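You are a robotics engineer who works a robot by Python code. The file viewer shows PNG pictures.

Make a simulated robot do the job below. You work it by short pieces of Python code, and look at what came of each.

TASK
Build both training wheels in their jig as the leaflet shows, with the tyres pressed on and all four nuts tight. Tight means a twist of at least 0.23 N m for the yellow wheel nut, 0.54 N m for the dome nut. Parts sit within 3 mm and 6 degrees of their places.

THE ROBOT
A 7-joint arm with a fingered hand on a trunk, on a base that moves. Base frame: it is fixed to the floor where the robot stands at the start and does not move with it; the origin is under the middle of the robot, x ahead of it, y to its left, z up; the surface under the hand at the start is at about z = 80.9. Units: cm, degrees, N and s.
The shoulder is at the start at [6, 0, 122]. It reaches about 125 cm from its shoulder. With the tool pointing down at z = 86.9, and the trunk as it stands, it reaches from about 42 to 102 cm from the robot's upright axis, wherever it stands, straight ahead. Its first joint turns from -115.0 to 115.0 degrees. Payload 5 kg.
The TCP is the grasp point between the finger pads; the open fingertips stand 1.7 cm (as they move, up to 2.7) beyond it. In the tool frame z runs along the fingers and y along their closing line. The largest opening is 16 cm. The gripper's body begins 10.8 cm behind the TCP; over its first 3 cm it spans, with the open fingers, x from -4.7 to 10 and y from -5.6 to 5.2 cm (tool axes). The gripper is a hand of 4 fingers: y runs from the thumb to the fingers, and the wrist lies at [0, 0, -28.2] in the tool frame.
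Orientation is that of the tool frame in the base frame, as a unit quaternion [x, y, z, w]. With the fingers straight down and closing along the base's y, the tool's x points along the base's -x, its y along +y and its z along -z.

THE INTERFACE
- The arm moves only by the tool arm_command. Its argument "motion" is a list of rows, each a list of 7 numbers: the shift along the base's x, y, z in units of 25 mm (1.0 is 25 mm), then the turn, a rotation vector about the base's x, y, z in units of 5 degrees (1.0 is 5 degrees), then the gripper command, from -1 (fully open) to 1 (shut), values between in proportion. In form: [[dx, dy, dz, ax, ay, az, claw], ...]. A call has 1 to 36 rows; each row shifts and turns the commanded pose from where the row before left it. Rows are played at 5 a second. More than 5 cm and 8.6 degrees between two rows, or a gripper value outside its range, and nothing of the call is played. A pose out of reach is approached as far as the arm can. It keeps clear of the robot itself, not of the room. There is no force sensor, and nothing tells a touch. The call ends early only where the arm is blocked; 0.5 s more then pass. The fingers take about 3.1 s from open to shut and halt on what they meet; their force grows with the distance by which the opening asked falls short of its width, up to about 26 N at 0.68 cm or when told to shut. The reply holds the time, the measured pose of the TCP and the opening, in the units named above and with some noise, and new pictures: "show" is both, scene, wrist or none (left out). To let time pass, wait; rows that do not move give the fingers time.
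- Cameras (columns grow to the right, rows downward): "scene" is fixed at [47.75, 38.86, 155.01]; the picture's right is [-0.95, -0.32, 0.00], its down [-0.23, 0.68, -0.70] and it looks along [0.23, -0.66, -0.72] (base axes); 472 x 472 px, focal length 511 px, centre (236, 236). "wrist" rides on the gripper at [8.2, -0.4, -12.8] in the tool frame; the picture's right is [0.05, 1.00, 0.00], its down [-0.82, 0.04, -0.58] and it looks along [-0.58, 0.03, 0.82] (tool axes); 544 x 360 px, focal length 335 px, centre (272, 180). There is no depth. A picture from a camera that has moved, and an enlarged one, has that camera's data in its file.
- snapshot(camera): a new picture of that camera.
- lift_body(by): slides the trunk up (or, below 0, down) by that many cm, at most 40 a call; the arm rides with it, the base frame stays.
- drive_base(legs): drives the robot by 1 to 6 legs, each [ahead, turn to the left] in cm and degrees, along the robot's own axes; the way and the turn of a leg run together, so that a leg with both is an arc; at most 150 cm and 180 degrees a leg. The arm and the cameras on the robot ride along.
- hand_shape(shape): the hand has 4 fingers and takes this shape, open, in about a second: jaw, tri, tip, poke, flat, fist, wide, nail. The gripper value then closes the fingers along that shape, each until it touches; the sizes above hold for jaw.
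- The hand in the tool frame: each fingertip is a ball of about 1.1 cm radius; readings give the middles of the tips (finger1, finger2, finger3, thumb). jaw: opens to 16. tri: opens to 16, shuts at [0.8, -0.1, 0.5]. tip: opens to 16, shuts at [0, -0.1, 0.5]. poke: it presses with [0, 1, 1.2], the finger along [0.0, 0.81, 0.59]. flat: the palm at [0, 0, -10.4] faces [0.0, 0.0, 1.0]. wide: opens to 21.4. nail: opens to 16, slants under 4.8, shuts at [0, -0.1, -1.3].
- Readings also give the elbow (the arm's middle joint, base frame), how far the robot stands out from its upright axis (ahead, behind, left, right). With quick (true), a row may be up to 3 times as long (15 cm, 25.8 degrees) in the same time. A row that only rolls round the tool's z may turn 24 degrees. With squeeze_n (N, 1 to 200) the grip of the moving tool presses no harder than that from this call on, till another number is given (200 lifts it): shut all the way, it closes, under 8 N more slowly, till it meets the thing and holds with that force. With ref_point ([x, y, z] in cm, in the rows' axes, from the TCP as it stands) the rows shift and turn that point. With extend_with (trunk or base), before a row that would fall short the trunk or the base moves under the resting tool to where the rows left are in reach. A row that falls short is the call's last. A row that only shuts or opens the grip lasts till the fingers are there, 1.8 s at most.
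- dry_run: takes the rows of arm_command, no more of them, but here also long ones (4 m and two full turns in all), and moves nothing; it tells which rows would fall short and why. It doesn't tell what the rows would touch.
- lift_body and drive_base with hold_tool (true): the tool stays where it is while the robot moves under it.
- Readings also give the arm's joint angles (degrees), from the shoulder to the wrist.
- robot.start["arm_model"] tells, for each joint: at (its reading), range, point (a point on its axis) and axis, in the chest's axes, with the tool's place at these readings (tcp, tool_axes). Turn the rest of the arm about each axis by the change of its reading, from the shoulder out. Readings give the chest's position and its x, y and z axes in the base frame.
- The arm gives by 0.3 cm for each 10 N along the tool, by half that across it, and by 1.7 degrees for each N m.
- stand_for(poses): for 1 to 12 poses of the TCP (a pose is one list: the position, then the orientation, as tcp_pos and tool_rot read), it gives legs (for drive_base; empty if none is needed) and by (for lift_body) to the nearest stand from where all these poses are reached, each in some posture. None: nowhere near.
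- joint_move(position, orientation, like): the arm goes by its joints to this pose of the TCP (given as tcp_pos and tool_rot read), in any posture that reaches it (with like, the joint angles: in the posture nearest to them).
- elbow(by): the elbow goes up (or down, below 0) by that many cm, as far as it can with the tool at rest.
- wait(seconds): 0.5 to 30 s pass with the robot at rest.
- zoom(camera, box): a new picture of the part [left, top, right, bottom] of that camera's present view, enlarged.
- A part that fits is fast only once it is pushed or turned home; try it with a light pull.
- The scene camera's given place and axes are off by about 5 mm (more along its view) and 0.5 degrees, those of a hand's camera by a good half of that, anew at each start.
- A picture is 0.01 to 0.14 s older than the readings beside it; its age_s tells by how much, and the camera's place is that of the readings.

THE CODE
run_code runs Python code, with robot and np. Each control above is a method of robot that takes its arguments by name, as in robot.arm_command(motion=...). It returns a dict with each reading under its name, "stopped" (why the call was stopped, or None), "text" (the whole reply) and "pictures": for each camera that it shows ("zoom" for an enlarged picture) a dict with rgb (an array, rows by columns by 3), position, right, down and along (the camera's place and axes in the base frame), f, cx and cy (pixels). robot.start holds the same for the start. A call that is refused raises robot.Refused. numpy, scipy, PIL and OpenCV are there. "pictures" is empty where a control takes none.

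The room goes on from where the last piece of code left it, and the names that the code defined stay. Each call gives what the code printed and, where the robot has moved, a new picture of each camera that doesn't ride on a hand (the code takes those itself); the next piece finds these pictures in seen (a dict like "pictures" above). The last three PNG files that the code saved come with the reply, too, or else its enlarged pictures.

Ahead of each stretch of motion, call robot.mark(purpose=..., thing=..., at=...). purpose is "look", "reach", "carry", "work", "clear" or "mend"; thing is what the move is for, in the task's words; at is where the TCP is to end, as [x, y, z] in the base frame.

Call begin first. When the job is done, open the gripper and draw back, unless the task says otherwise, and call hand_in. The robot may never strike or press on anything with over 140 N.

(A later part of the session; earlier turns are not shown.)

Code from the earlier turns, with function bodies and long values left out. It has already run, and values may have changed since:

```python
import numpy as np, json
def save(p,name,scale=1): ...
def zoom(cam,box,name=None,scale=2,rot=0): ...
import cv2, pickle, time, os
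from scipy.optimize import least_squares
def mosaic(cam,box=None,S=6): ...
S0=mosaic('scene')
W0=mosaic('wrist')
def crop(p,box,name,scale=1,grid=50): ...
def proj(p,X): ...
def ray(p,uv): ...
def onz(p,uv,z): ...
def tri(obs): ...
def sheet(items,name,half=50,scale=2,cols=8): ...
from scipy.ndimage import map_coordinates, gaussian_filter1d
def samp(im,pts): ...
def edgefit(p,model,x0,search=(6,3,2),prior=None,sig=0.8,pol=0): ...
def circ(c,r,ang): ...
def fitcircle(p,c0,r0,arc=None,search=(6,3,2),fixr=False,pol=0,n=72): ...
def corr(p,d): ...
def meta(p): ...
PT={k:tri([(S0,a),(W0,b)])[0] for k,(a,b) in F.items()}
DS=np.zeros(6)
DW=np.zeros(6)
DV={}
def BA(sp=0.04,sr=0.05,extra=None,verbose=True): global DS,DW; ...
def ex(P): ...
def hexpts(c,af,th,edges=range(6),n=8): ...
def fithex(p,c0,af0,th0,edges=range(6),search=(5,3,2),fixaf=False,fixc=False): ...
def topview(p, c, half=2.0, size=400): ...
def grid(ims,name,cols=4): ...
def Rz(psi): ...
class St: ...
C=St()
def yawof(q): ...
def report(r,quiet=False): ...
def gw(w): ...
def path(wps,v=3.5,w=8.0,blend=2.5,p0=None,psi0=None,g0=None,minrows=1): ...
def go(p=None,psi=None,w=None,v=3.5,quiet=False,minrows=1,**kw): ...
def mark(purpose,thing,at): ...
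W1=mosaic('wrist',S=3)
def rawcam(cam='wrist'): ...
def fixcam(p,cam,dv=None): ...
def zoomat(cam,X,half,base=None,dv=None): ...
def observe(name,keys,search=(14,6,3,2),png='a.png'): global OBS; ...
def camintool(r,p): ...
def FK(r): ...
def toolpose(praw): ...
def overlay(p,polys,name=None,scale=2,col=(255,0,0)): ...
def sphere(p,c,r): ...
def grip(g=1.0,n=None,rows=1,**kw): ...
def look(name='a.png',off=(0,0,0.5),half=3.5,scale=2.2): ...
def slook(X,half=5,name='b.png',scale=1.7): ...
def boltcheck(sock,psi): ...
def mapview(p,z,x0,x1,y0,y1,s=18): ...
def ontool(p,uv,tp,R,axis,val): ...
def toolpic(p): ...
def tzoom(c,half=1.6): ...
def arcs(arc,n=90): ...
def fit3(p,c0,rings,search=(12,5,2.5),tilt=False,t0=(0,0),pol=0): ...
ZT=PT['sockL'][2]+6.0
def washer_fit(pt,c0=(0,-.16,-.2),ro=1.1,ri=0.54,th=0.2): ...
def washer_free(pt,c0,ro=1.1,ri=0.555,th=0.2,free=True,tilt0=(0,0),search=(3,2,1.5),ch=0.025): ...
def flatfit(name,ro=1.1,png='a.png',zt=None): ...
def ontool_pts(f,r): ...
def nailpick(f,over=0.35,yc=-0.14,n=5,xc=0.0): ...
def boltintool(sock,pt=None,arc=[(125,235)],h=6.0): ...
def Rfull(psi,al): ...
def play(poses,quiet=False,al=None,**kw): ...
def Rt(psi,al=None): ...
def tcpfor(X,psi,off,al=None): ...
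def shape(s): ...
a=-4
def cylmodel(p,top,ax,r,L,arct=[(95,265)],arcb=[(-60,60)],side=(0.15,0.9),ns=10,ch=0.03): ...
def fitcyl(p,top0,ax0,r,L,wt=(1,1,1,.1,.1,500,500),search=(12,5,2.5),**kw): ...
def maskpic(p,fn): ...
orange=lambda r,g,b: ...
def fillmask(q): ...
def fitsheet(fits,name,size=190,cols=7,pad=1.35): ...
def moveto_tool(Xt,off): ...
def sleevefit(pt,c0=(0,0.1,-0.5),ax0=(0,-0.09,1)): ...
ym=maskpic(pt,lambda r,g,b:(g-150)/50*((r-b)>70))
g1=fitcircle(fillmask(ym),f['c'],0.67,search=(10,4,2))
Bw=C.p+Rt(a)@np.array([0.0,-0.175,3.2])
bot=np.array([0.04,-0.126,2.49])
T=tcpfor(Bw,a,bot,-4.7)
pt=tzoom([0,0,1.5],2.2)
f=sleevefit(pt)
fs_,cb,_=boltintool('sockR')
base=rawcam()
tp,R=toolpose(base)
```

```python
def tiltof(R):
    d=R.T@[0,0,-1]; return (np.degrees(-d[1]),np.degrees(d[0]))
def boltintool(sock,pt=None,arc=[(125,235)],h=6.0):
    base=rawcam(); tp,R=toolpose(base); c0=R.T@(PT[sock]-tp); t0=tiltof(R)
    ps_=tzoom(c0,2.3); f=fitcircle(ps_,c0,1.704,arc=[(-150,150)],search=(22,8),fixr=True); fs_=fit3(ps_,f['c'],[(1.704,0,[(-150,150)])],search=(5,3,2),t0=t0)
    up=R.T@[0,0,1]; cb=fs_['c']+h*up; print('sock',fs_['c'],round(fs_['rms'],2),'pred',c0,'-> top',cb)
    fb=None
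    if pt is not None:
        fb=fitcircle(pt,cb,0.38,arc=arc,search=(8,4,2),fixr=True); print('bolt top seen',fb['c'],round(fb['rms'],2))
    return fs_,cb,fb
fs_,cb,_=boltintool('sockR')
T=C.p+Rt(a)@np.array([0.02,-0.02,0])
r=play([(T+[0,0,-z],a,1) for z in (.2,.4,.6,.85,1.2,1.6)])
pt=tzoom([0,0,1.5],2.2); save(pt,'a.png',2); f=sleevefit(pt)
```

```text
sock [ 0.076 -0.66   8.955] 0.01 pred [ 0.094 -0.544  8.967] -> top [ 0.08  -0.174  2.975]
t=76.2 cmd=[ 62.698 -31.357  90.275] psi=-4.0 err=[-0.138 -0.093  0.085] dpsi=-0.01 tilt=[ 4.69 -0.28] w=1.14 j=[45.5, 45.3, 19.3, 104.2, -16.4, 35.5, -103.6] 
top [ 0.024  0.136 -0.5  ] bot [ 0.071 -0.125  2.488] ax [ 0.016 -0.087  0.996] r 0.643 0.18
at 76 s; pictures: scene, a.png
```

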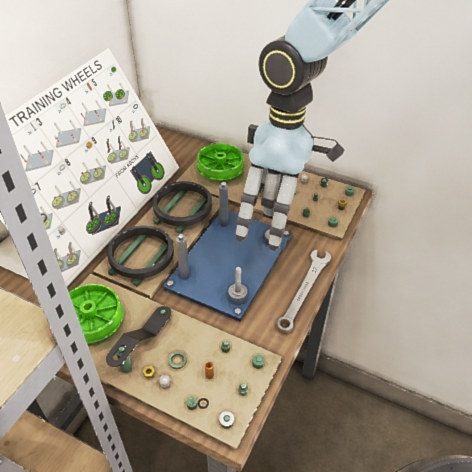

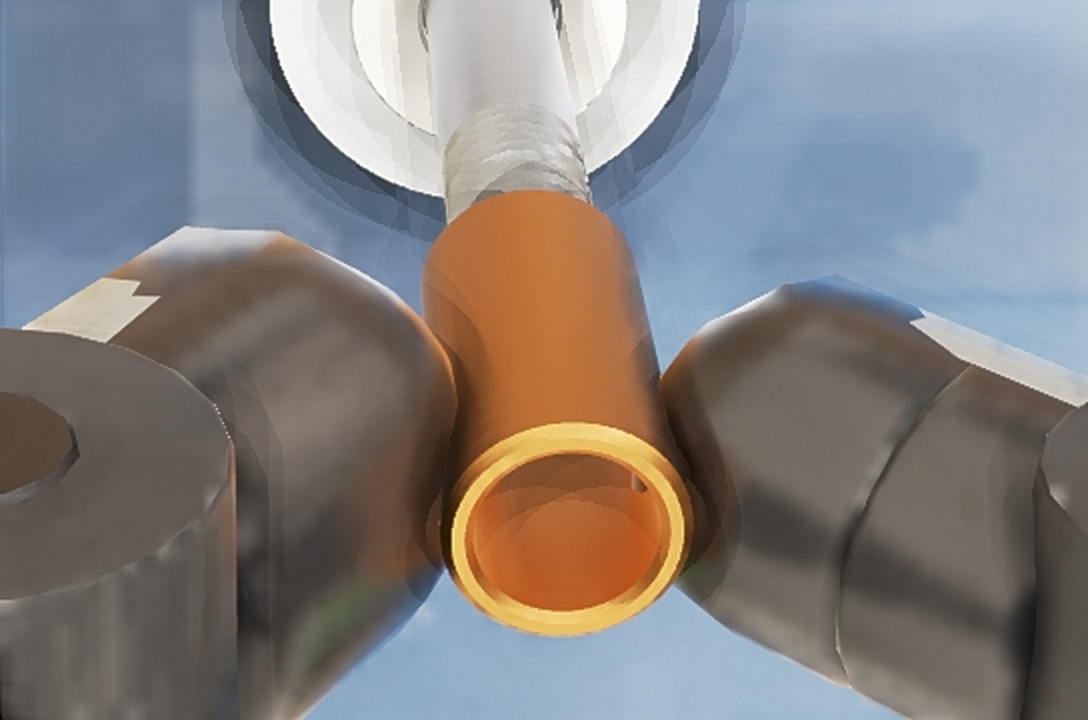

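```python
T=np.r_[C.p[:2],85.6]
r=go(T,v=1.2)
mark('clear','sleeve on the right bolt',T+[0,0,7])
r=grip(gw(3.0))
pt=tzoom([0,0,1],2.8); save(pt,'b.png',1.6)
mark('reach','left sleeve',np.r_[PT['slL'][:2],84])
PT['slL'][:2]=[64.254,0.966]
T=tcpfor(np.r_[PT['slL'][:2],83.45],a,[0,-0.05,0.45]); P0=C.p.copy()
r=play(path([(np.r_[P0[:2],93],None,None),(np.r_[T[:2],93],a,None),(T+[0,0,3],a,None)],v=3.5,blend=2.5))
base=rawcam(); tp,R=toolpose(base); c0=R.T@(PT['slL']-tp); up=R.T@[0,0,1]
pt=tzoom(c0-up*1.5,2.0)
f=fitcyl(fillmask(maskpic(pt,orange)),c0,-up,0.69,3.0,wt=(1,1,100,.1,5,1,1),search=(20,8,3)); print(c0,f['x'],f['rms']); f['p']=pt
fitsheet([('a',f)],'a.png',600,pad=1.5)
```

```text
t=77.8 cmd=[ 62.698 -31.357  85.6  ] psi=-4.0 err=[ 0.022 -0.123  0.18 ] dpsi=-0.01 tilt=[ 4.69 -0.28] w=1.15 j=[44.3, 49.5, 17.8, 103.3, -17.8, 32.1, -102.8] 
t=79.5 cmd=[ 62.698 -31.357  85.6  ] psi=-4.0 err=[ 0.012 -0.123  0.13 ] dpsi=-0.01 tilt=[ 4.69 -0.28] w=3.06 j=[44.3, 49.5, 17.8, 103.4, -17.8, 32.1, -102.8] 
  tips [[3.01, 12.42, -1.53], [0.06, 2.63, 0.6], [-2.99, 12.01, -1.11], [-0.06, -2.79, 0.37]]
t=83.1 cmd=[64.255  0.979 86.903] psi=-4.0 err=[-0.075 -0.149  0.227] dpsi=-0.01 tilt=[ 4.69 -0.28] w=3.07 j=[14.3, 43.4, 15.7, 115.6, -15.7, 22.9, -74.2] 
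[ 0.143 -0.1    2.768] [ 0.083 -0.237  2.768  0.122  0.017  0.7    2.968] 0.21654784736222682
at 83 s; pictures: scene, b.png, a.png
```

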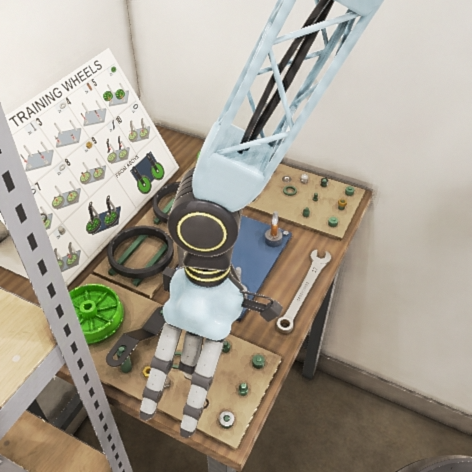

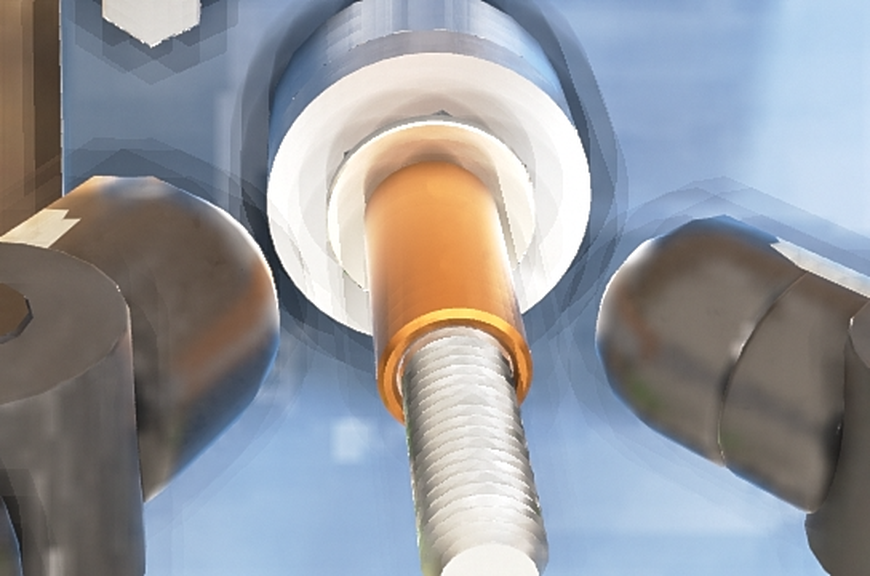

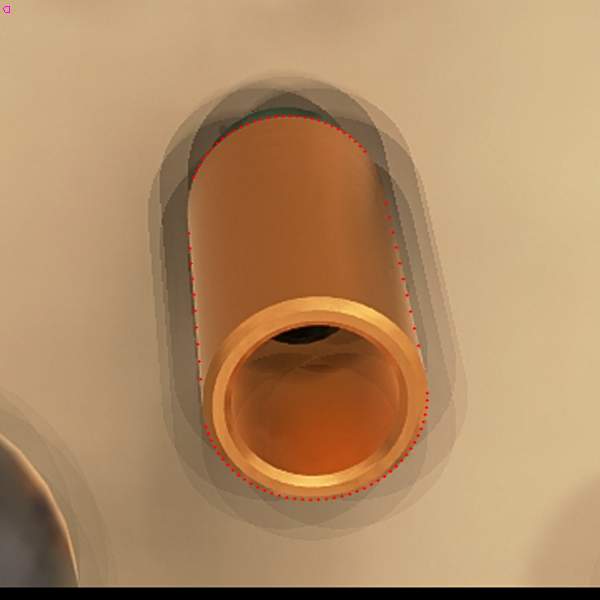

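```python
T=moveto_tool(f['c']-0.9*up,[0,0.0,0.45]); print(T)
r=play(path([(T,a,None)],v=2)+[(T,a,1.0)],squeeze_n=8); print(r['fingertips'])
assert 0.8<r['width']<1.5
mark('carry','sleeve onto the left bolt',np.r_[PT['sockL'][:2],85.7])
P0=C.p.copy(); T=tcpfor(np.r_[PT['sockL'][:2],ZT+0.5],a,[0.04,-0.126,2.49])
r=play(path([(np.r_[P0[:2],T[2]+1],None,None),(T+[0,0,1],a,None),(T,a,None)],v=2.5,blend=2.5))
pt=tzoom([0,0,1.5],2.2); f=sleevefit(pt); fs_,cb,_=boltintool('sockL'); base=rawcam(); tp,R=toolpose(base); print('down',R.T@[0,0,-1])
fitsheet([('a',f),('b',fs_)],'a.png',600,pad=1.3)
```

```text
[64.169  0.938 83.673]
t=85.8 cmd=[64.169  0.938 83.673] psi=-4.0 err=[ 0.011 -0.198  0.267] dpsi=-0.01 tilt=[ 4.69 -0.28] w=1.16 j=[13.2, 46.7, 14.2, 115.0, -16.7, 20.1, -73.5] 
[[3.02, 11.31, -0.61], [-0.02, 1.63, 0.56], [-3.0, 11.46, -0.6], [-0.01, -1.61, 0.53]]
t=88.7 cmd=[ 64.99  -15.518  92.027] psi=-4.0 err=[-0.07  -0.122  0.083] dpsi=0.10 tilt=[ 4.69 -0.27] w=1.16 j=[32.7, 41.0, 20.0, 111.1, -16.0, 32.0, -89.4] 
top [ 0.046  0.22  -0.5  ] bot [ 0.01  -0.094  2.483] ax [-0.012 -0.105  0.994] r 0.688 0.12
sock [ 0.129 -0.724  9.032] 0.04 pred [ 0.024 -0.579  9.169] -> top [ 0.151 -0.239  3.051]
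down [-0.004 -0.081  0.997]
at 89 s; pictures: scene, a.png
```

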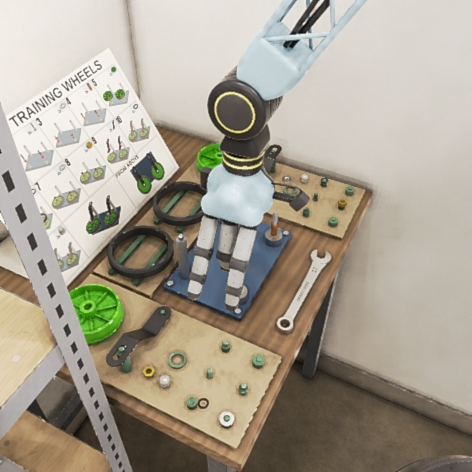

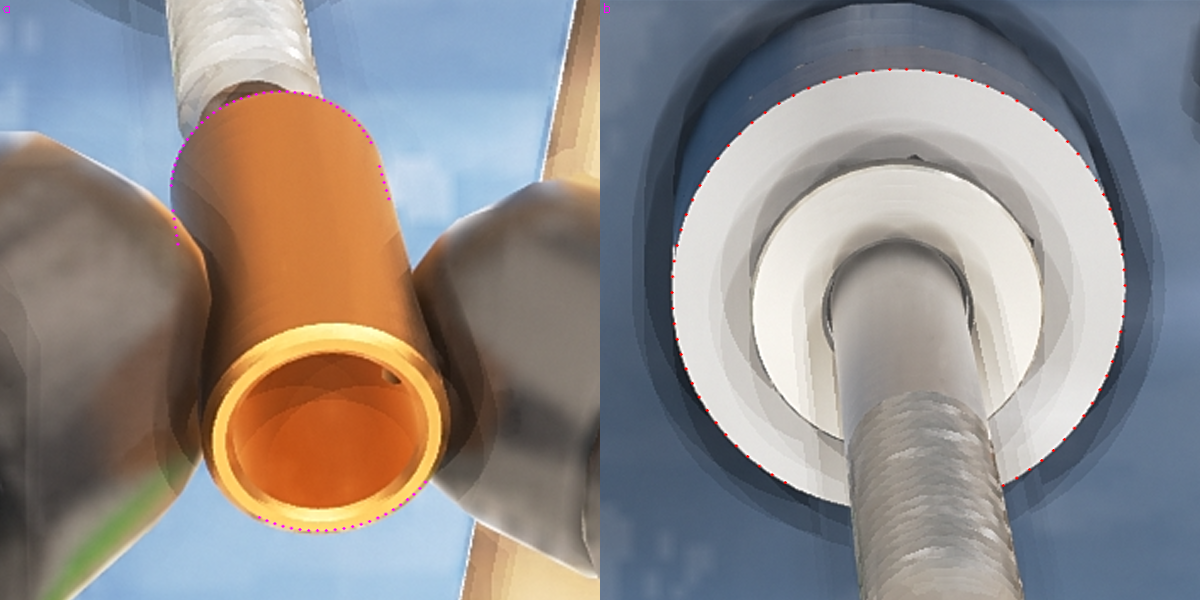

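```python
T=C.p+Rt(a)@np.array([0.12,-0.095,0])
r=play([(T+[0,0,-z],a,1) for z in (.1,.3,.5,.7,.95,1.3,1.7)])
pt=tzoom([0,0,1.5],2.2); save(pt,'a.png',1.6); f=sleevefit(pt); fs_,cb,_=boltintool('sockL')
```

```text
t=90.5 cmd=[ 64.864 -15.604  90.319] psi=-4.0 err=[-0.044 -0.046  0.131] dpsi=-0.01 tilt=[ 4.69 -0.28] w=1.16 j=[32.3, 42.5, 19.2, 111.1, -16.7, 30.3, -89.0] 
top [ 0.038  0.222 -0.5  ] bot [ 0.002 -0.086  2.484] ax [-0.012 -0.103  0.995] r 0.677 0.1
sock [-0.012 -0.423  7.303] 0.02 pred [-0.087 -0.554  7.309] -> top [0.002 0.075 1.323]
at 90 s; pictures: scene, a.png
```

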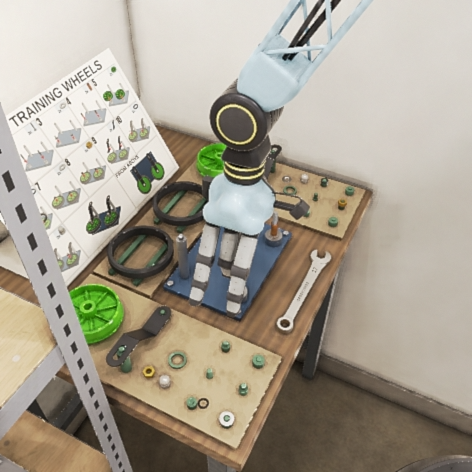

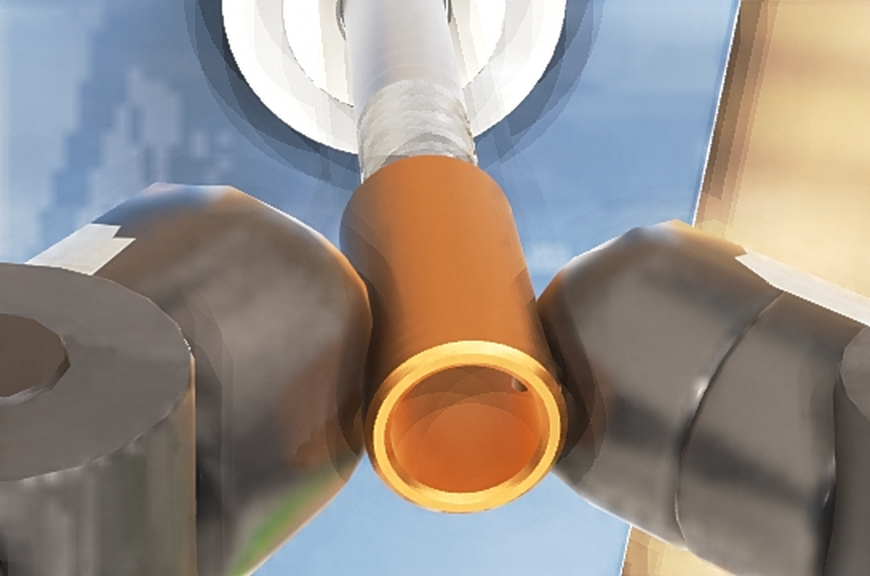

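```python
T=np.r_[C.p[:2],85.62]
r=go(T,v=1.2)
mark('clear','sleeve on the left bolt',T+[0,0,7])
r=grip(gw(4.2))
pt=tzoom([0,0,1],2.8); save(pt,'b.png',1.2)
SC=corr(S0,DS); WC=corr(corr(W0,DV['W0']),DW); W1c=corr(corr(W1,DV['W1']),DW)
print(PT['whR'],PT['whL'])
ims=[]
for p_,c in ((SC,PT['whR']),(W1c,PT['whR']),(WC,PT['whL'])):
    uv=proj(p_,c-[0,0,1.5])[0]; h=6.3*p_['f']/((c-p_['position'])@p_['along'])
    ims.append(cv2.resize(crop(p_,[uv[0]-h,uv[1]-h,uv[0]+h,uv[1]+h],None,1,0),(520,520),interpolation=cv2.INTER_CUBIC))
grid(ims,'a.png')
```

```text
t=92.1 cmd=[ 64.864 -15.604  85.62 ] psi=-4.0 err=[-0.094 -0.216  0.1  ] dpsi=-0.01 tilt=[ 4.69 -0.28] w=1.16 j=[30.3, 46.8, 16.6, 110.4, -17.1, 26.3, -89.0] 
t=94.0 cmd=[ 64.864 -15.604  85.62 ] psi=-4.0 err=[-0.114 -0.216  0.11 ] dpsi=-0.01 tilt=[ 4.69 -0.28] w=4.31 j=[30.2, 46.8, 16.6, 110.4, -17.2, 26.3, -89.0] 
  tips [[3.02, 12.36, -1.32], [-0.02, 3.24, 0.58], [-2.96, 11.96, -1.07], [0.0, -3.38, 0.4]]
[ 80.723 -50.054  85.044] [87.543 -2.482 85.042]
at 94 s; pictures: scene, b.png, a.png
```

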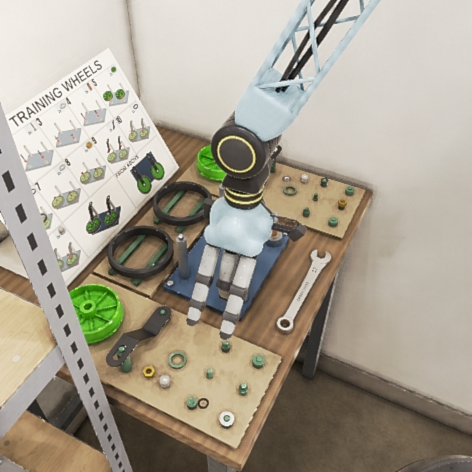

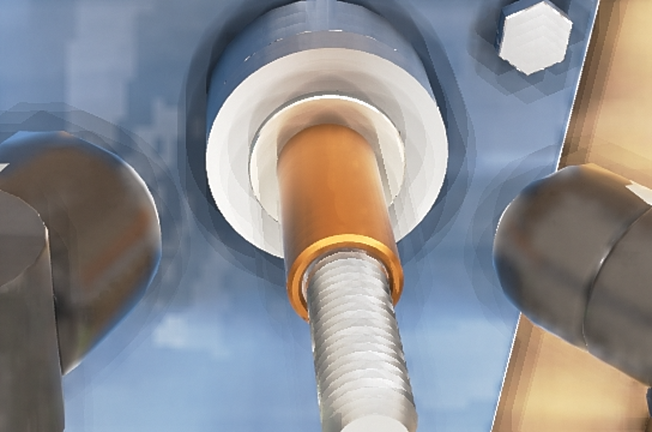

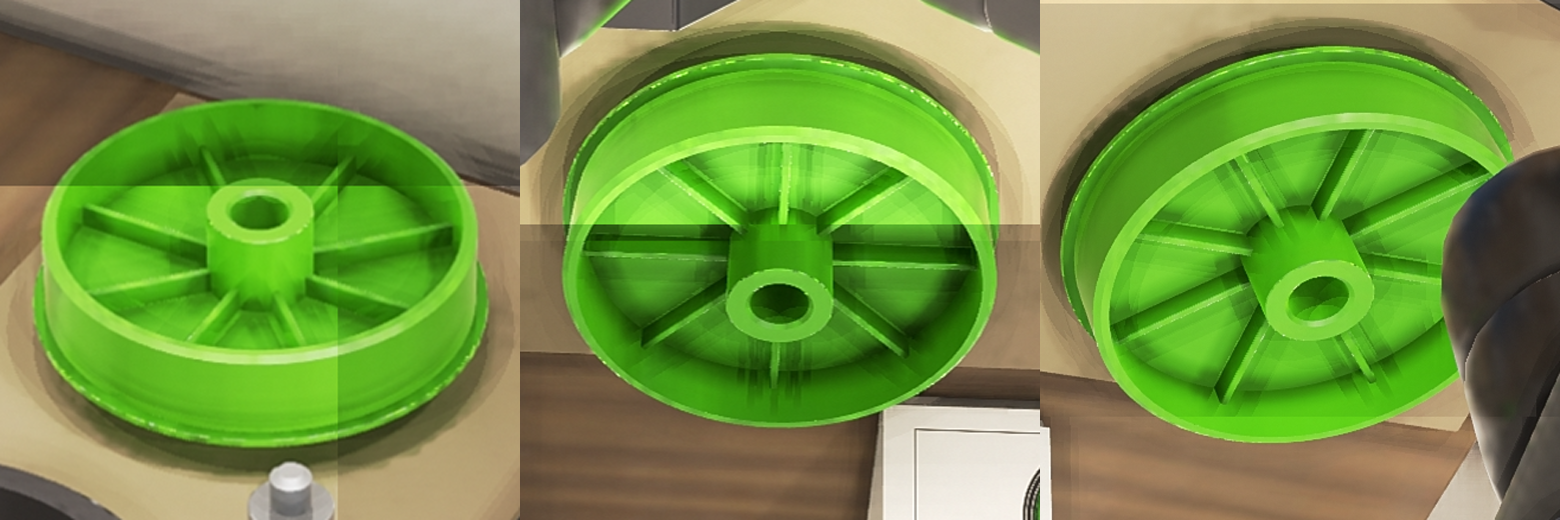

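```python
def facing(p,c): 
    v=p['position']-c; return np.degrees(np.arctan2(v[1],v[0]))
def ringfit(views,c,r0,z0,arc,search=(8,4,2),freec=False,show=None):
    """joint (r,z[,x,y]) fit of one horizontal circle in several views; arc relative to the side facing each camera"""
    x=np.array([r0,z0,c[0],c[1]],float)
    for s in search:
        data=[]
        for p in views:
            an=arcs(arc)+np.radians(facing(p,np.array(c)))
            mod=lambda x,an=an:(circ([x[2],x[3],x[1]],x[0],an),circ([x[2],x[3],x[1]],x[0],an+.01))
            A,B=mod(x); a_=proj(p,A); t=proj(p,B)-a_; t/=np.linalg.norm(t,axis=1)[:,None]; n=np.stack([t[:,1],-t[:,0]],1)
            ds=np.arange(-s-2,s+2.01,0.25); prof=sum(samp(p['rgb'],a_[:,None]+n[:,None]*ds[None,:,None]+tt*t[:,None]) for tt in(-2,-1,0,1,2))/5
            gm=np.linalg.norm(gaussian_filter1d(prof,3.2,axis=1,order=1),axis=2); gm[:,np.abs(ds)>s]=0
            data.append((p,mod,a_+n*ds[gm.argmax(1)][:,None],n))
        res=lambda x:np.concatenate([((proj(p,mod(x)[0])-e)*n).sum(1) for p,mod,e,n in data]+[(x[2:]-np.array(c[:2]))*(0.1 if freec else 300)])
        o=least_squares(res,x,loss='cauchy',f_scale=max(.7,s/5)); x=o.x
    return x,np.median(np.abs(o.fun)),[dict(p=p,uv=proj(p,[x[2],x[3],x[1]])[0],poly=proj(p,mod(x)[0]),mag=1) for p,mod,e,n in data]
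green=lambda r,g,b:((g-r)/g-0.05)/0.2*((g-b)/g>0.45)
W1g=maskpic(W1c,green); SCg=maskpic(SC,green)
out=[]
x,e,fl=ringfit([W1g,SCg],PT['whR'],5.3,84.5,[(120,240)],search=(20,8,3)); print('rim top outer',x,e); fl[0]['p']=W1c; fl[1]['p']=SC; out+=fl
x,e,fl=ringfit([W1g,SCg],PT['whR'],5.55,82.2,[(-80,80)],search=(20,8,3)); print('flange bottom',x,e); fl[0]['p']=W1c; fl[1]['p']=SC; out+=fl
fitsheet([(str(i),f) for i,f in enumerate(out)],'a.png',380,pad=1.2)
ims=[]
for p_ in (SC,WC):
  for c in (np.array([85.1,-18.3,84]),np.array([83.0,-33.8,84])):
    uv=proj(p_,c)[0]; h=7.5*p_['f']/((c-p_['position'])@p_['along']); print(uv,h)
    ims.append(crop(p_,[uv[0]-h,uv[1]-h,uv[0]+h,uv[1]+h],None,600/2/h,50))
grid(ims,'b.png',2)
```

```text
rim top outer [  5.172  84.684  80.723 -50.054] 0.24098390915417334
flange bottom [  5.581  82.146  80.723 -50.073] 0.24547885556998267
[ 855.068 1498.039] 235.90678151203156
[1104.506 1206.585] 214.18762716392786
[1856.074 1188.959] 265.65695772965034
[1301.537 1107.766] 273.90228464356517
at 94 s; pictures: a.png, b.png
```

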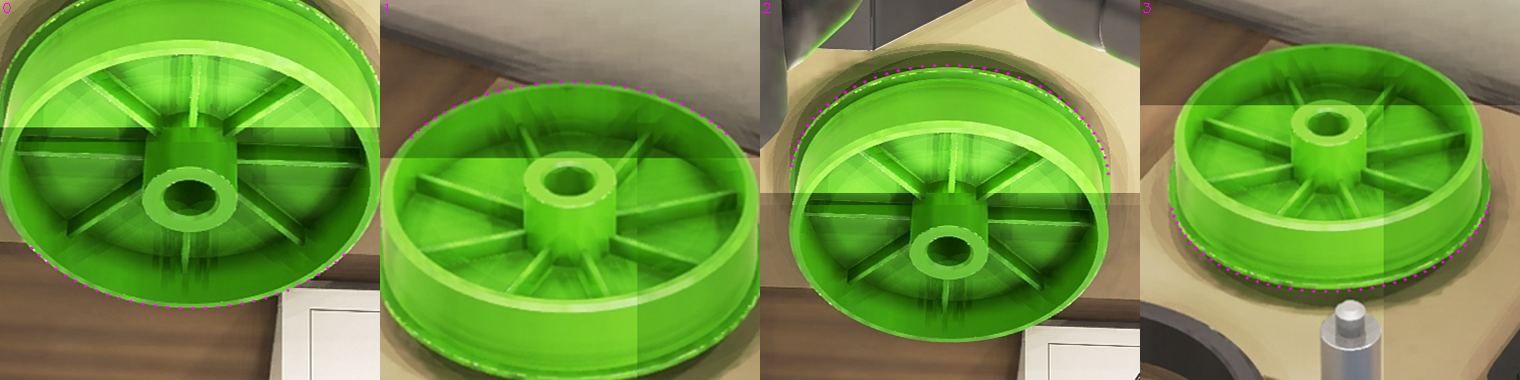

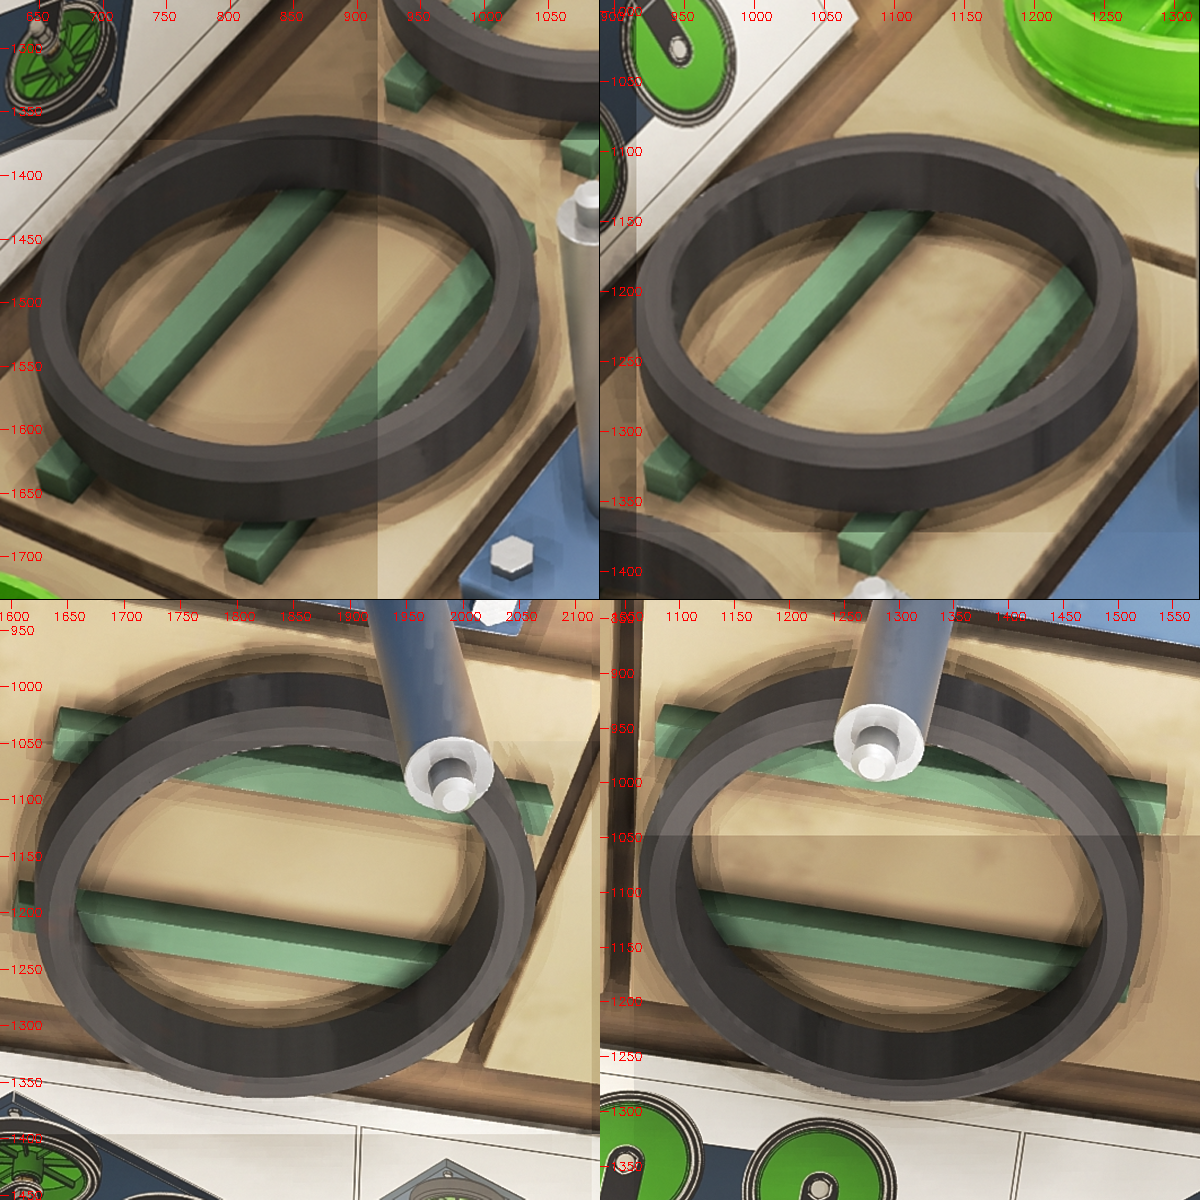

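```python
dark=lambda r,g,b:(125-np.maximum(g,r))/40
TY={}
out=[]
for k,c in (('L',np.array([85.0,-18.3,84])),('R',np.array([82.8,-33.8,84]))):
    x,e,fl=ringfit([SC,WC],c,5.3,84.0,[(-60,60)],search=(14,6,3),freec=True); print(k,'inner top',x,e); out+=fl; TY[k]=np.array([x[2],x[3],x[1]])
    x2,e,fl=ringfit([SC,WC],TY[k],5.3,82.0,[(120,240)],search=(14,6,3)); print(k,'inner bottom',x2,e); out+=fl
    x2,e,fl=ringfit([SC,WC],TY[k],6.2,83.7,[(110,250)],search=(10,6,3)); print(k,'outer top',x2,e); out+=fl
fitsheet([(str(i),f) for i,f in enumerate(out)],'a.png',260,cols=6,pad=1.3)
U=np.array([np.cos(np.radians(-8.15)),np.sin(np.radians(-8.15)),0]); V=np.array([-U[1],U[0],0])
def onplane(p,uv,X0,n): d=ray(p,uv); return p['position']+d*((np.array(X0)-p['position'])@n)/(d@n)
print('board side edge',onplane(SC,(10,1733),[77.1,10.6,0],V),onplane(SC,(245,1848),[77.1,10.6,0],V),'front edge',onplane(SC,(330,2085),[77.1,10.6,0],U),onplane(SC,(10,2420),[77.1,10.6,0],U))
# wall: far table corner and room corner
print('table edge R',onz(W1c,(480,400),80.1),onz(W1c,(575,1050),80.1))
crop(W1c,[300,0,900,1080],'b.png',1,100);
```

```text
L inner top [  6.331  86.451  84.313 -17.849] 1.5039175469422825
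L inner bottom [  4.031  83.259  84.313 -17.849] 1.574142978006757
L outer top [  5.656  84.407  84.313 -17.849] 1.917587247041358
R inner top [  4.833  83.774  82.214 -33.388] 0.9496358287262295
R inner bottom [  4.616  82.753  82.214 -33.388] 0.9770925252775456
R outer top [  5.821  83.914  82.215 -33.388] 1.7747957023831529
board side edge [ 90.16   8.73 101.96] [ 83.571   9.673 101.821] front edge [ 77.717  14.906 103.348] [ 78.877  23.008 104.025]
table edge R [ 68.783 -58.346  80.1  ] [106.739 -64.005  80.1  ]
at 94 s; pictures: a.png, b.png
```

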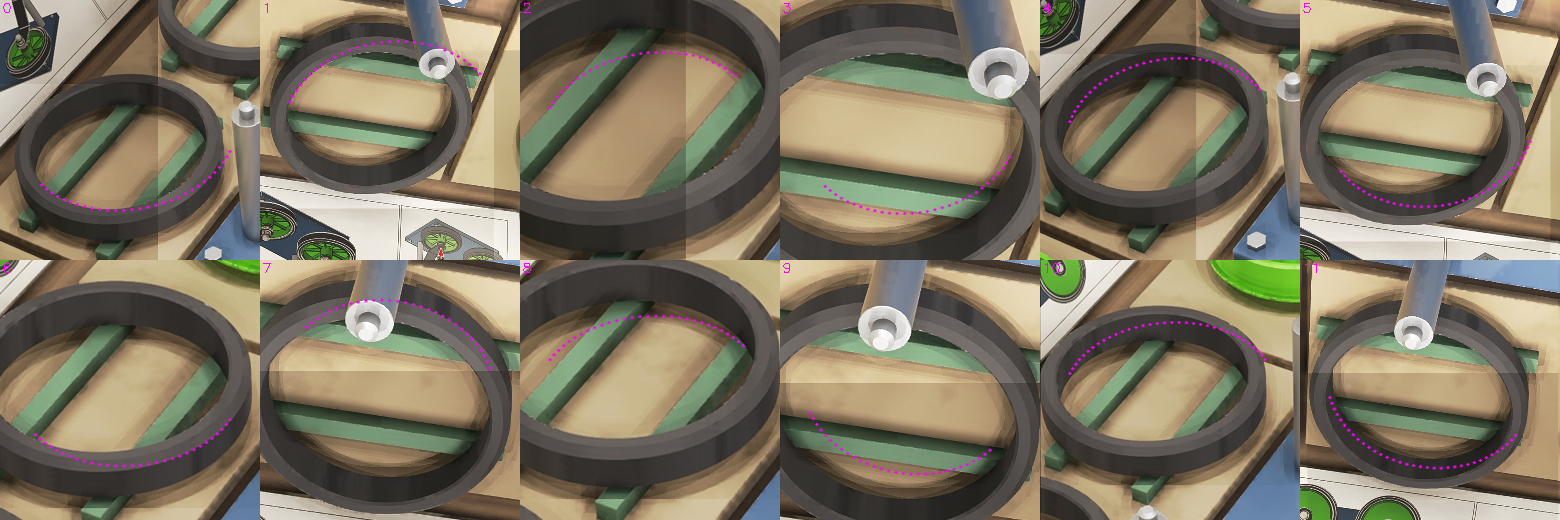

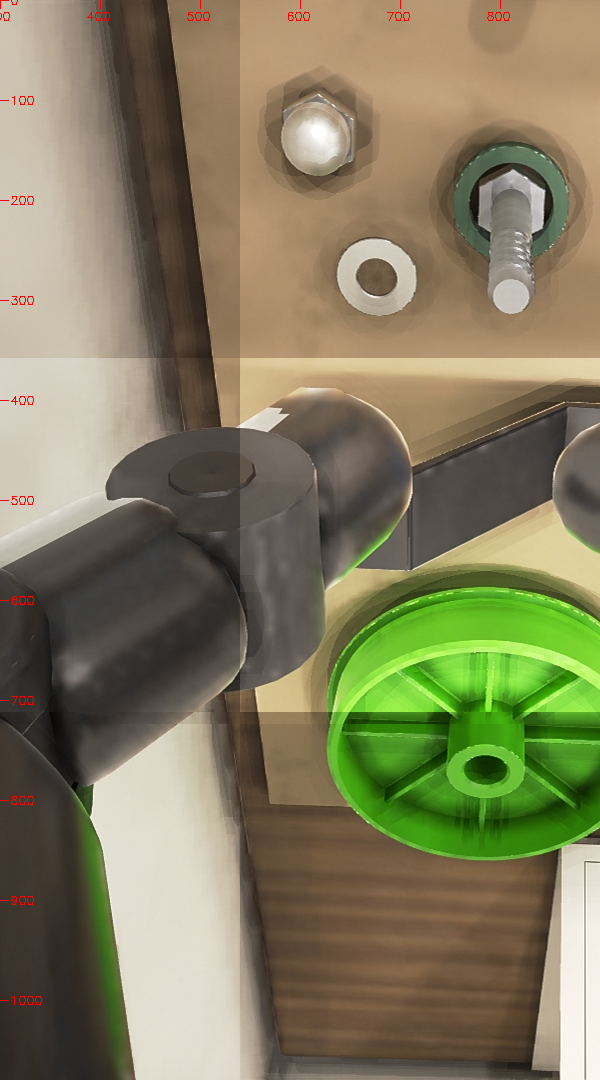

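```python
for z in (83.5,84,84.5):
    A=onz(SC,(827.6,1610.5),z);B=onz(SC,(870.8,1369.8),z);A2=onz(WC,(1851.7,1051.7),z);B2=onz(WC,(1834,1346.7),z)
    print(z,(A+B)/2,np.linalg.norm(A-B)/2,(A2+B2)/2,np.linalg.norm(A2-B2)/2)
tyrem=lambda r,g,b:np.clip((0.22-(np.maximum(np.maximum(r,g),b)-np.minimum(np.minimum(r,g),b))/np.maximum(np.maximum(r,g),b))/0.12,0,1)*np.clip((150-g)/30,0,1)
SCt=maskpic(SC,tyrem); WCt=maskpic(WC,tyrem); out=[]
for k,c in (('L',np.array([85.0,-18.0,84])),('R',np.array([82.7,-33.6,84]))):
    x,e,fl=ringfit([SCt,WCt],c,5.2,84.1,[(-60,60)],search=(14,6,3),freec=True); print(k,'inner top',x,e); out+=fl; TY[k]=np.array([x[2],x[3],x[1]])
    x2,e,fl=ringfit([SCt,WCt],TY[k],5.2,82.0,[(125,235)],search=(14,6,3)); print(k,'inner bottom',x2,e); out+=fl
    x2,e,fl=ringfit([SCt,WCt],TY[k],6.2,83.7,[(110,250)],search=(10,6,3)); print(k,'outer top',x2,e); out+=fl
for f in out: f['p']=SC if f['p']['cam']=='scene' else WC
fitsheet([(str(i),f) for i,f in enumerate(out)],'a.png',260,cols=6,pad=1.3)
```

```text
83.5 [ 85.756 -19.147  83.5  ] 5.306741095971605 [ 86.176 -18.524  83.5  ] 5.421363361171655
84 [ 85.491 -18.74   84.   ] 5.2698579130480105 [ 85.776 -18.614  84.   ] 5.361106040341618
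84.5 [ 85.225 -18.333  84.5  ] 5.232974730124406 [ 85.376 -18.703  84.5  ] 5.300848719511574
L inner top [  6.124  85.6    85.111 -18.171] 1.5395733695712914
L inner bottom [  6.116  82.     85.112 -18.172] 1.3605181328948708
L outer top [  6.072  84.046  85.111 -18.171] 2.1095082086011216
R inner top [  5.874  85.485  82.98  -33.317] 2.161543298504605
R inner bottom [  5.137  83.071  82.981 -33.317] 1.9812852392909703
R outer top [  5.614  84.569  82.98  -33.317] 1.4159183128583095
at 94 s; pictures: a.png
```

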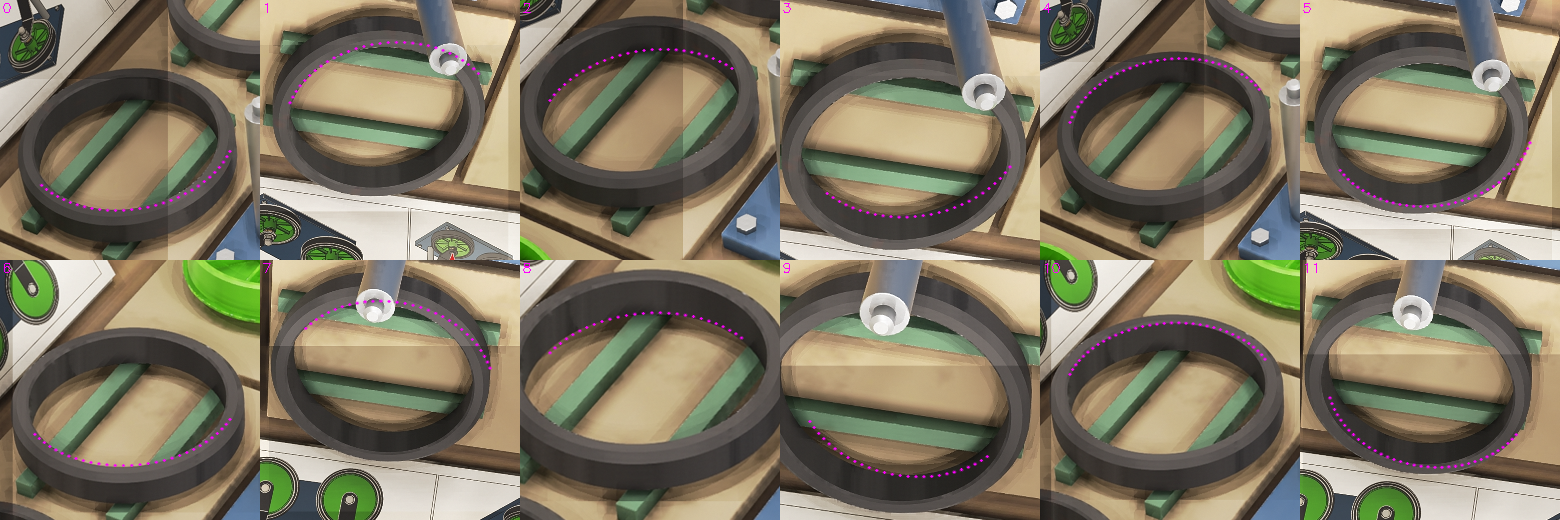

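```python
out=[]
for k,c in (('L',np.array([85.58,-18.65,84.15])),('R',np.array([83.35,-34.15,84.15]))):
    x,e,fl=ringfit([SCt,WCt],c,5.3,84.15,[(-60,60),],search=(6,4,3),freec=False); print(k,'inner top',x,e); out+=fl; TY[k]=np.array([x[2],x[3],x[1]])
    x2,e,fl=ringfit([SCt,WCt],TY[k],5.3,82.0,[(125,235)],search=(8,4,3)); print(k,'inner bottom',x2,e); out+=fl
    x2,e,fl=ringfit([SCt,WCt],TY[k],6.25,83.85,[(110,250)],search=(8,4,3)); print(k,'outer top',x2,e); out+=fl
for f in out: f['p']=SC if f['p']['cam']=='scene' else WC
fitsheet([(str(i),f) for i,f in enumerate(out)],'a.png',260,cols=6,pad=1.3)
```

```text
L inner top [  5.361  84.016  85.772 -18.65 ] 0.5317796083891053
L inner bottom [  5.362  82.088  85.771 -18.65 ] 0.46599229696361943
L outer top [  6.27   83.775  85.773 -18.604] 0.46947515362004427
R inner top [  5.15   83.94   83.351 -34.149] 1.9628874515796562
R inner bottom [  5.488  81.944  83.555 -34.148] 0.4450871024269824
R outer top [  6.21   83.83   83.588 -34.089] 0.2518908775379144
at 94 s; pictures: a.png
```

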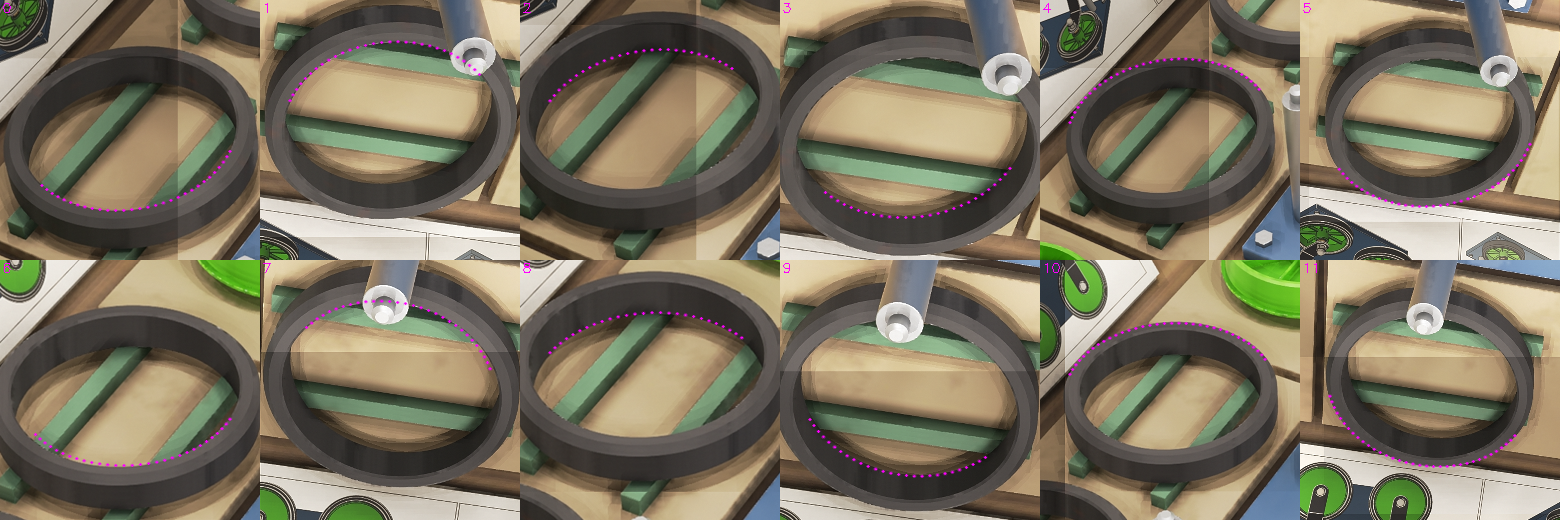

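```python
TY={'L':np.array([85.78,-18.62,84.05]),'R':np.array([83.58,-34.1,84.05])}
P0=C.p.copy()
r=play(path([(np.r_[P0[:2],93],None,None),(np.r_[69,-12.5,96],-8,None)],v=3),al=0)
mark('reach','left wheel',np.r_[PT['whL'][:2],84.3])
shape('jaw'); a=-8
T=tcpfor(np.r_[PT['whL'][:2],84.3],a,[0,-0.1,0])
r=play(path([(np.r_[T[:2],96],a,gw(12.8)),(T+[0,0,4],a,None)],v=3,blend=4)); print(r['fingertips'])
def hubfit(c0,t0=(0,0),png='a.png',search=(20,8)):
    pt=tzoom(c0,2.0); f=fitcircle(pt,c0,1.3,search=search,fixr=True,arc=[(-180,180)]); f=fit3(pt,f['c'],[(1.302,0,None)],search=(4,3,2),t0=t0)
    print('hub',f['c'],'pred',c0,round(f['rms'],2)); f['mag']=1
    return f
base=rawcam(); tp,R=toolpose(base); fh=hubfit(R.T@(PT['whL']-tp)); fitsheet([('a',fh)],'b.png',400)
save(mosaic('wrist',S=2),'a.png',1.1)
```

```text
t=95.7 cmd=[ 69.  -12.5  96. ] psi=-8.0 err=[-0.16  0.    0.11] dpsi=0.20 tilt=[0.01 0.11] w=4.3 j=[23.1, 38.3, 15.3, 106.8, -15.8, 37.0, -80.4] 
t=99.3 cmd=[87.557 -2.382 88.3  ] psi=-8.0 err=[-0.087 -0.048 -0.05 ] dpsi=0.20 tilt=[0.01 0.11] w=12.88 j=[10.1, 59.3, 14.4, 74.3, -16.5, 48.5, -73.6] 
[[2.93, 7.47, 0.64], [-0.01, 7.53, 0.56], [-2.97, 7.43, 0.66], [-0.01, -7.7, 0.5]]
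hub [ 0.093 -0.155  3.219] pred [ 0.086 -0.135  3.273] 0.01
at 99 s; pictures: scene, b.png, a.png
```

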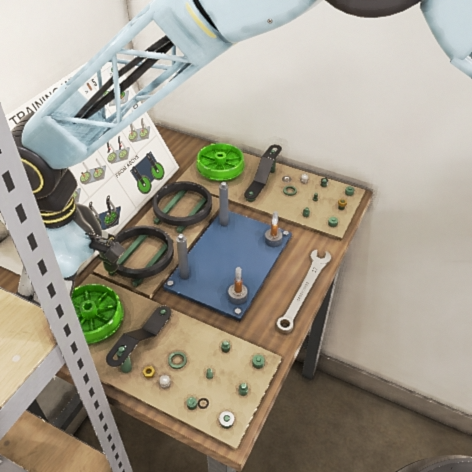

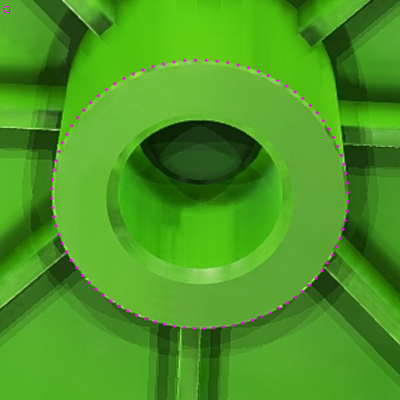

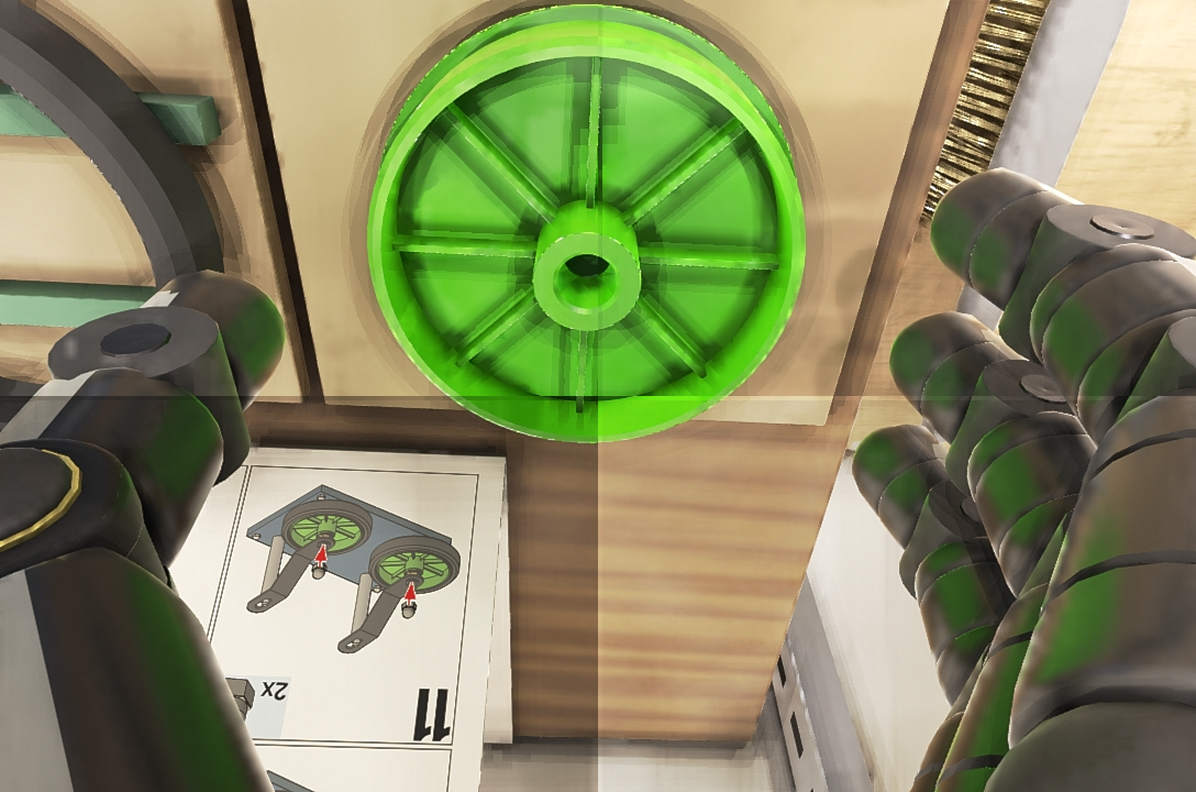

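```python
T=moveto_tool(fh['c'],[0,-0.1,-0.75]); print(T)
r=play(path([(T,a,None)],v=2)+[(T,a,1.0)],squeeze_n=10); print(r['fingertips'])
fh=hubfit([0,-.1,-.75]); save(mosaic('wrist',S=2),'a.png',1.1)
```

```text
[87.457 -2.424 84.331]
t=102.1 cmd=[87.457 -2.424 84.331] psi=-8.0 err=[-0.157 -0.056 -0.011] dpsi=0.20 tilt=[0.01 0.11] w=9.51 j=[9.8, 62.3, 13.9, 73.7, -17.1, 46.0, -73.4] 
[[3.03, 5.32, 0.55], [-0.04, 6.08, 0.6], [-2.99, 5.17, 0.59], [0.0, -6.69, 0.45]]
hub [ 0.033 -0.181 -0.683] pred [0, -0.1, -0.75] 0.09
at 102 s; pictures: scene, a.png
```

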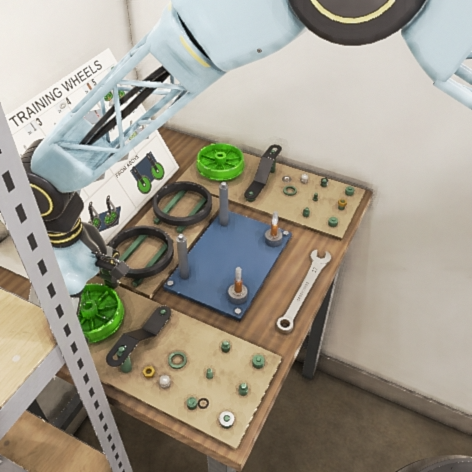

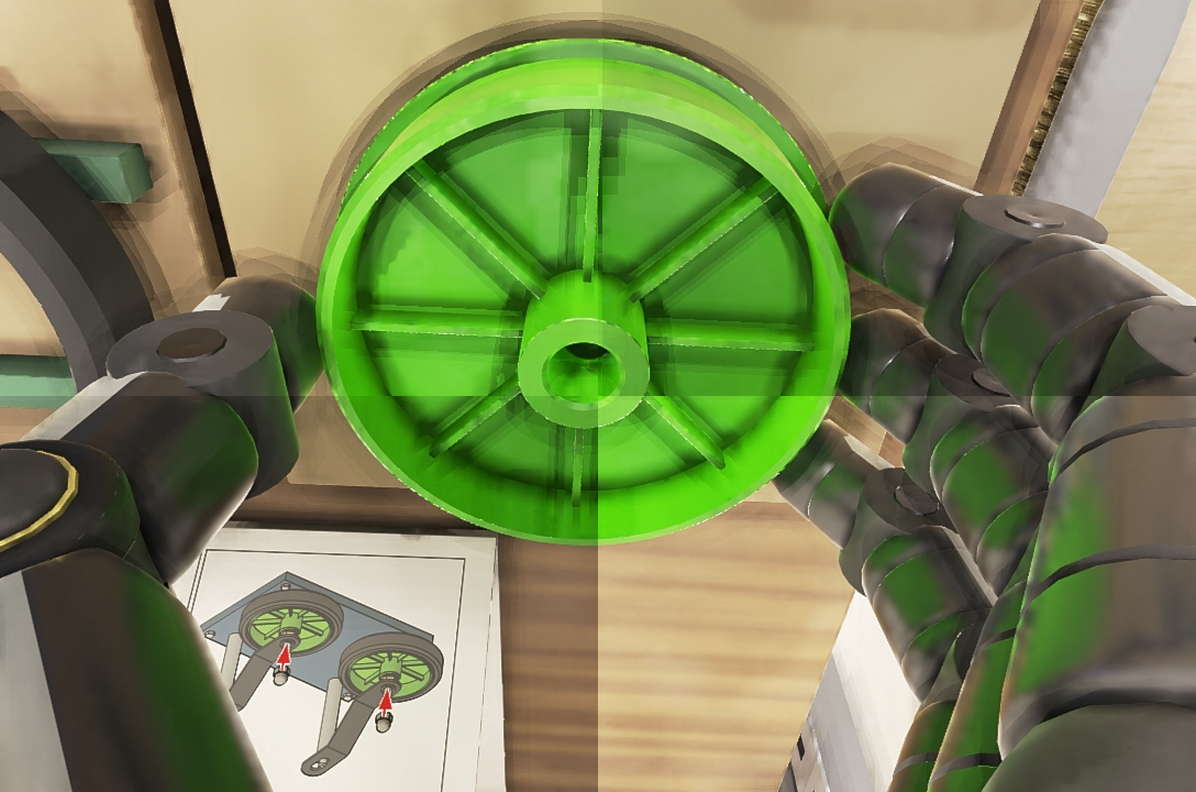

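```python
mark('carry','wheel onto the left axle',np.r_[PT['sockL'][:2],85.4])
P0=C.p.copy(); T=tcpfor(np.r_[PT['sockL'][:2],ZT+0.7+2.9],a,fh['c'])
r=play(path([(np.r_[P0[:2],95.8],None,None),(np.r_[T[:2],95.8],a,None),(T,a,None)],v=2.8,blend=2.5)); print(r['fingertips'])
fh=hubfit(fh['c'])
def est(r=None):
    r=r or C.last; tp,R=toolpose(rawcam()); fk,_=FK(r); print('reading',np.array(r['tcp_pos'])-C.p,'cam',tp-C.p,'fk',fk-C.p); return (tp+fk+np.array(r['tcp_pos']))/3
est()
Wm=mosaic('wrist',S=2); save(Wm,'a.png',1.1); slook(PT['sockL']+[0,0,5],8,'b.png');
```

```text
t=105.8 cmd=[ 65.013 -15.262  91.952] psi=-8.0 err=[-0.043 -0.088  0.058] dpsi=0.20 tilt=[0.01 0.11] w=9.18 j=[26.0, 39.7, 14.3, 112.0, -17.9, 30.5, -81.6] 
[[2.99, 5.25, 0.72], [0.0, 5.97, 0.61], [-3.02, 5.09, 0.63], [0.08, -6.36, 0.36]]
hub [ 0.024 -0.148 -0.641] pred [ 0.033 -0.181 -0.683] 0.19
reading [-0.043 -0.088  0.058] cam [0.053 0.125 0.066] fk [-0.086  0.002 -0.168]
at 106 s; pictures: scene, a.png, b.png
```

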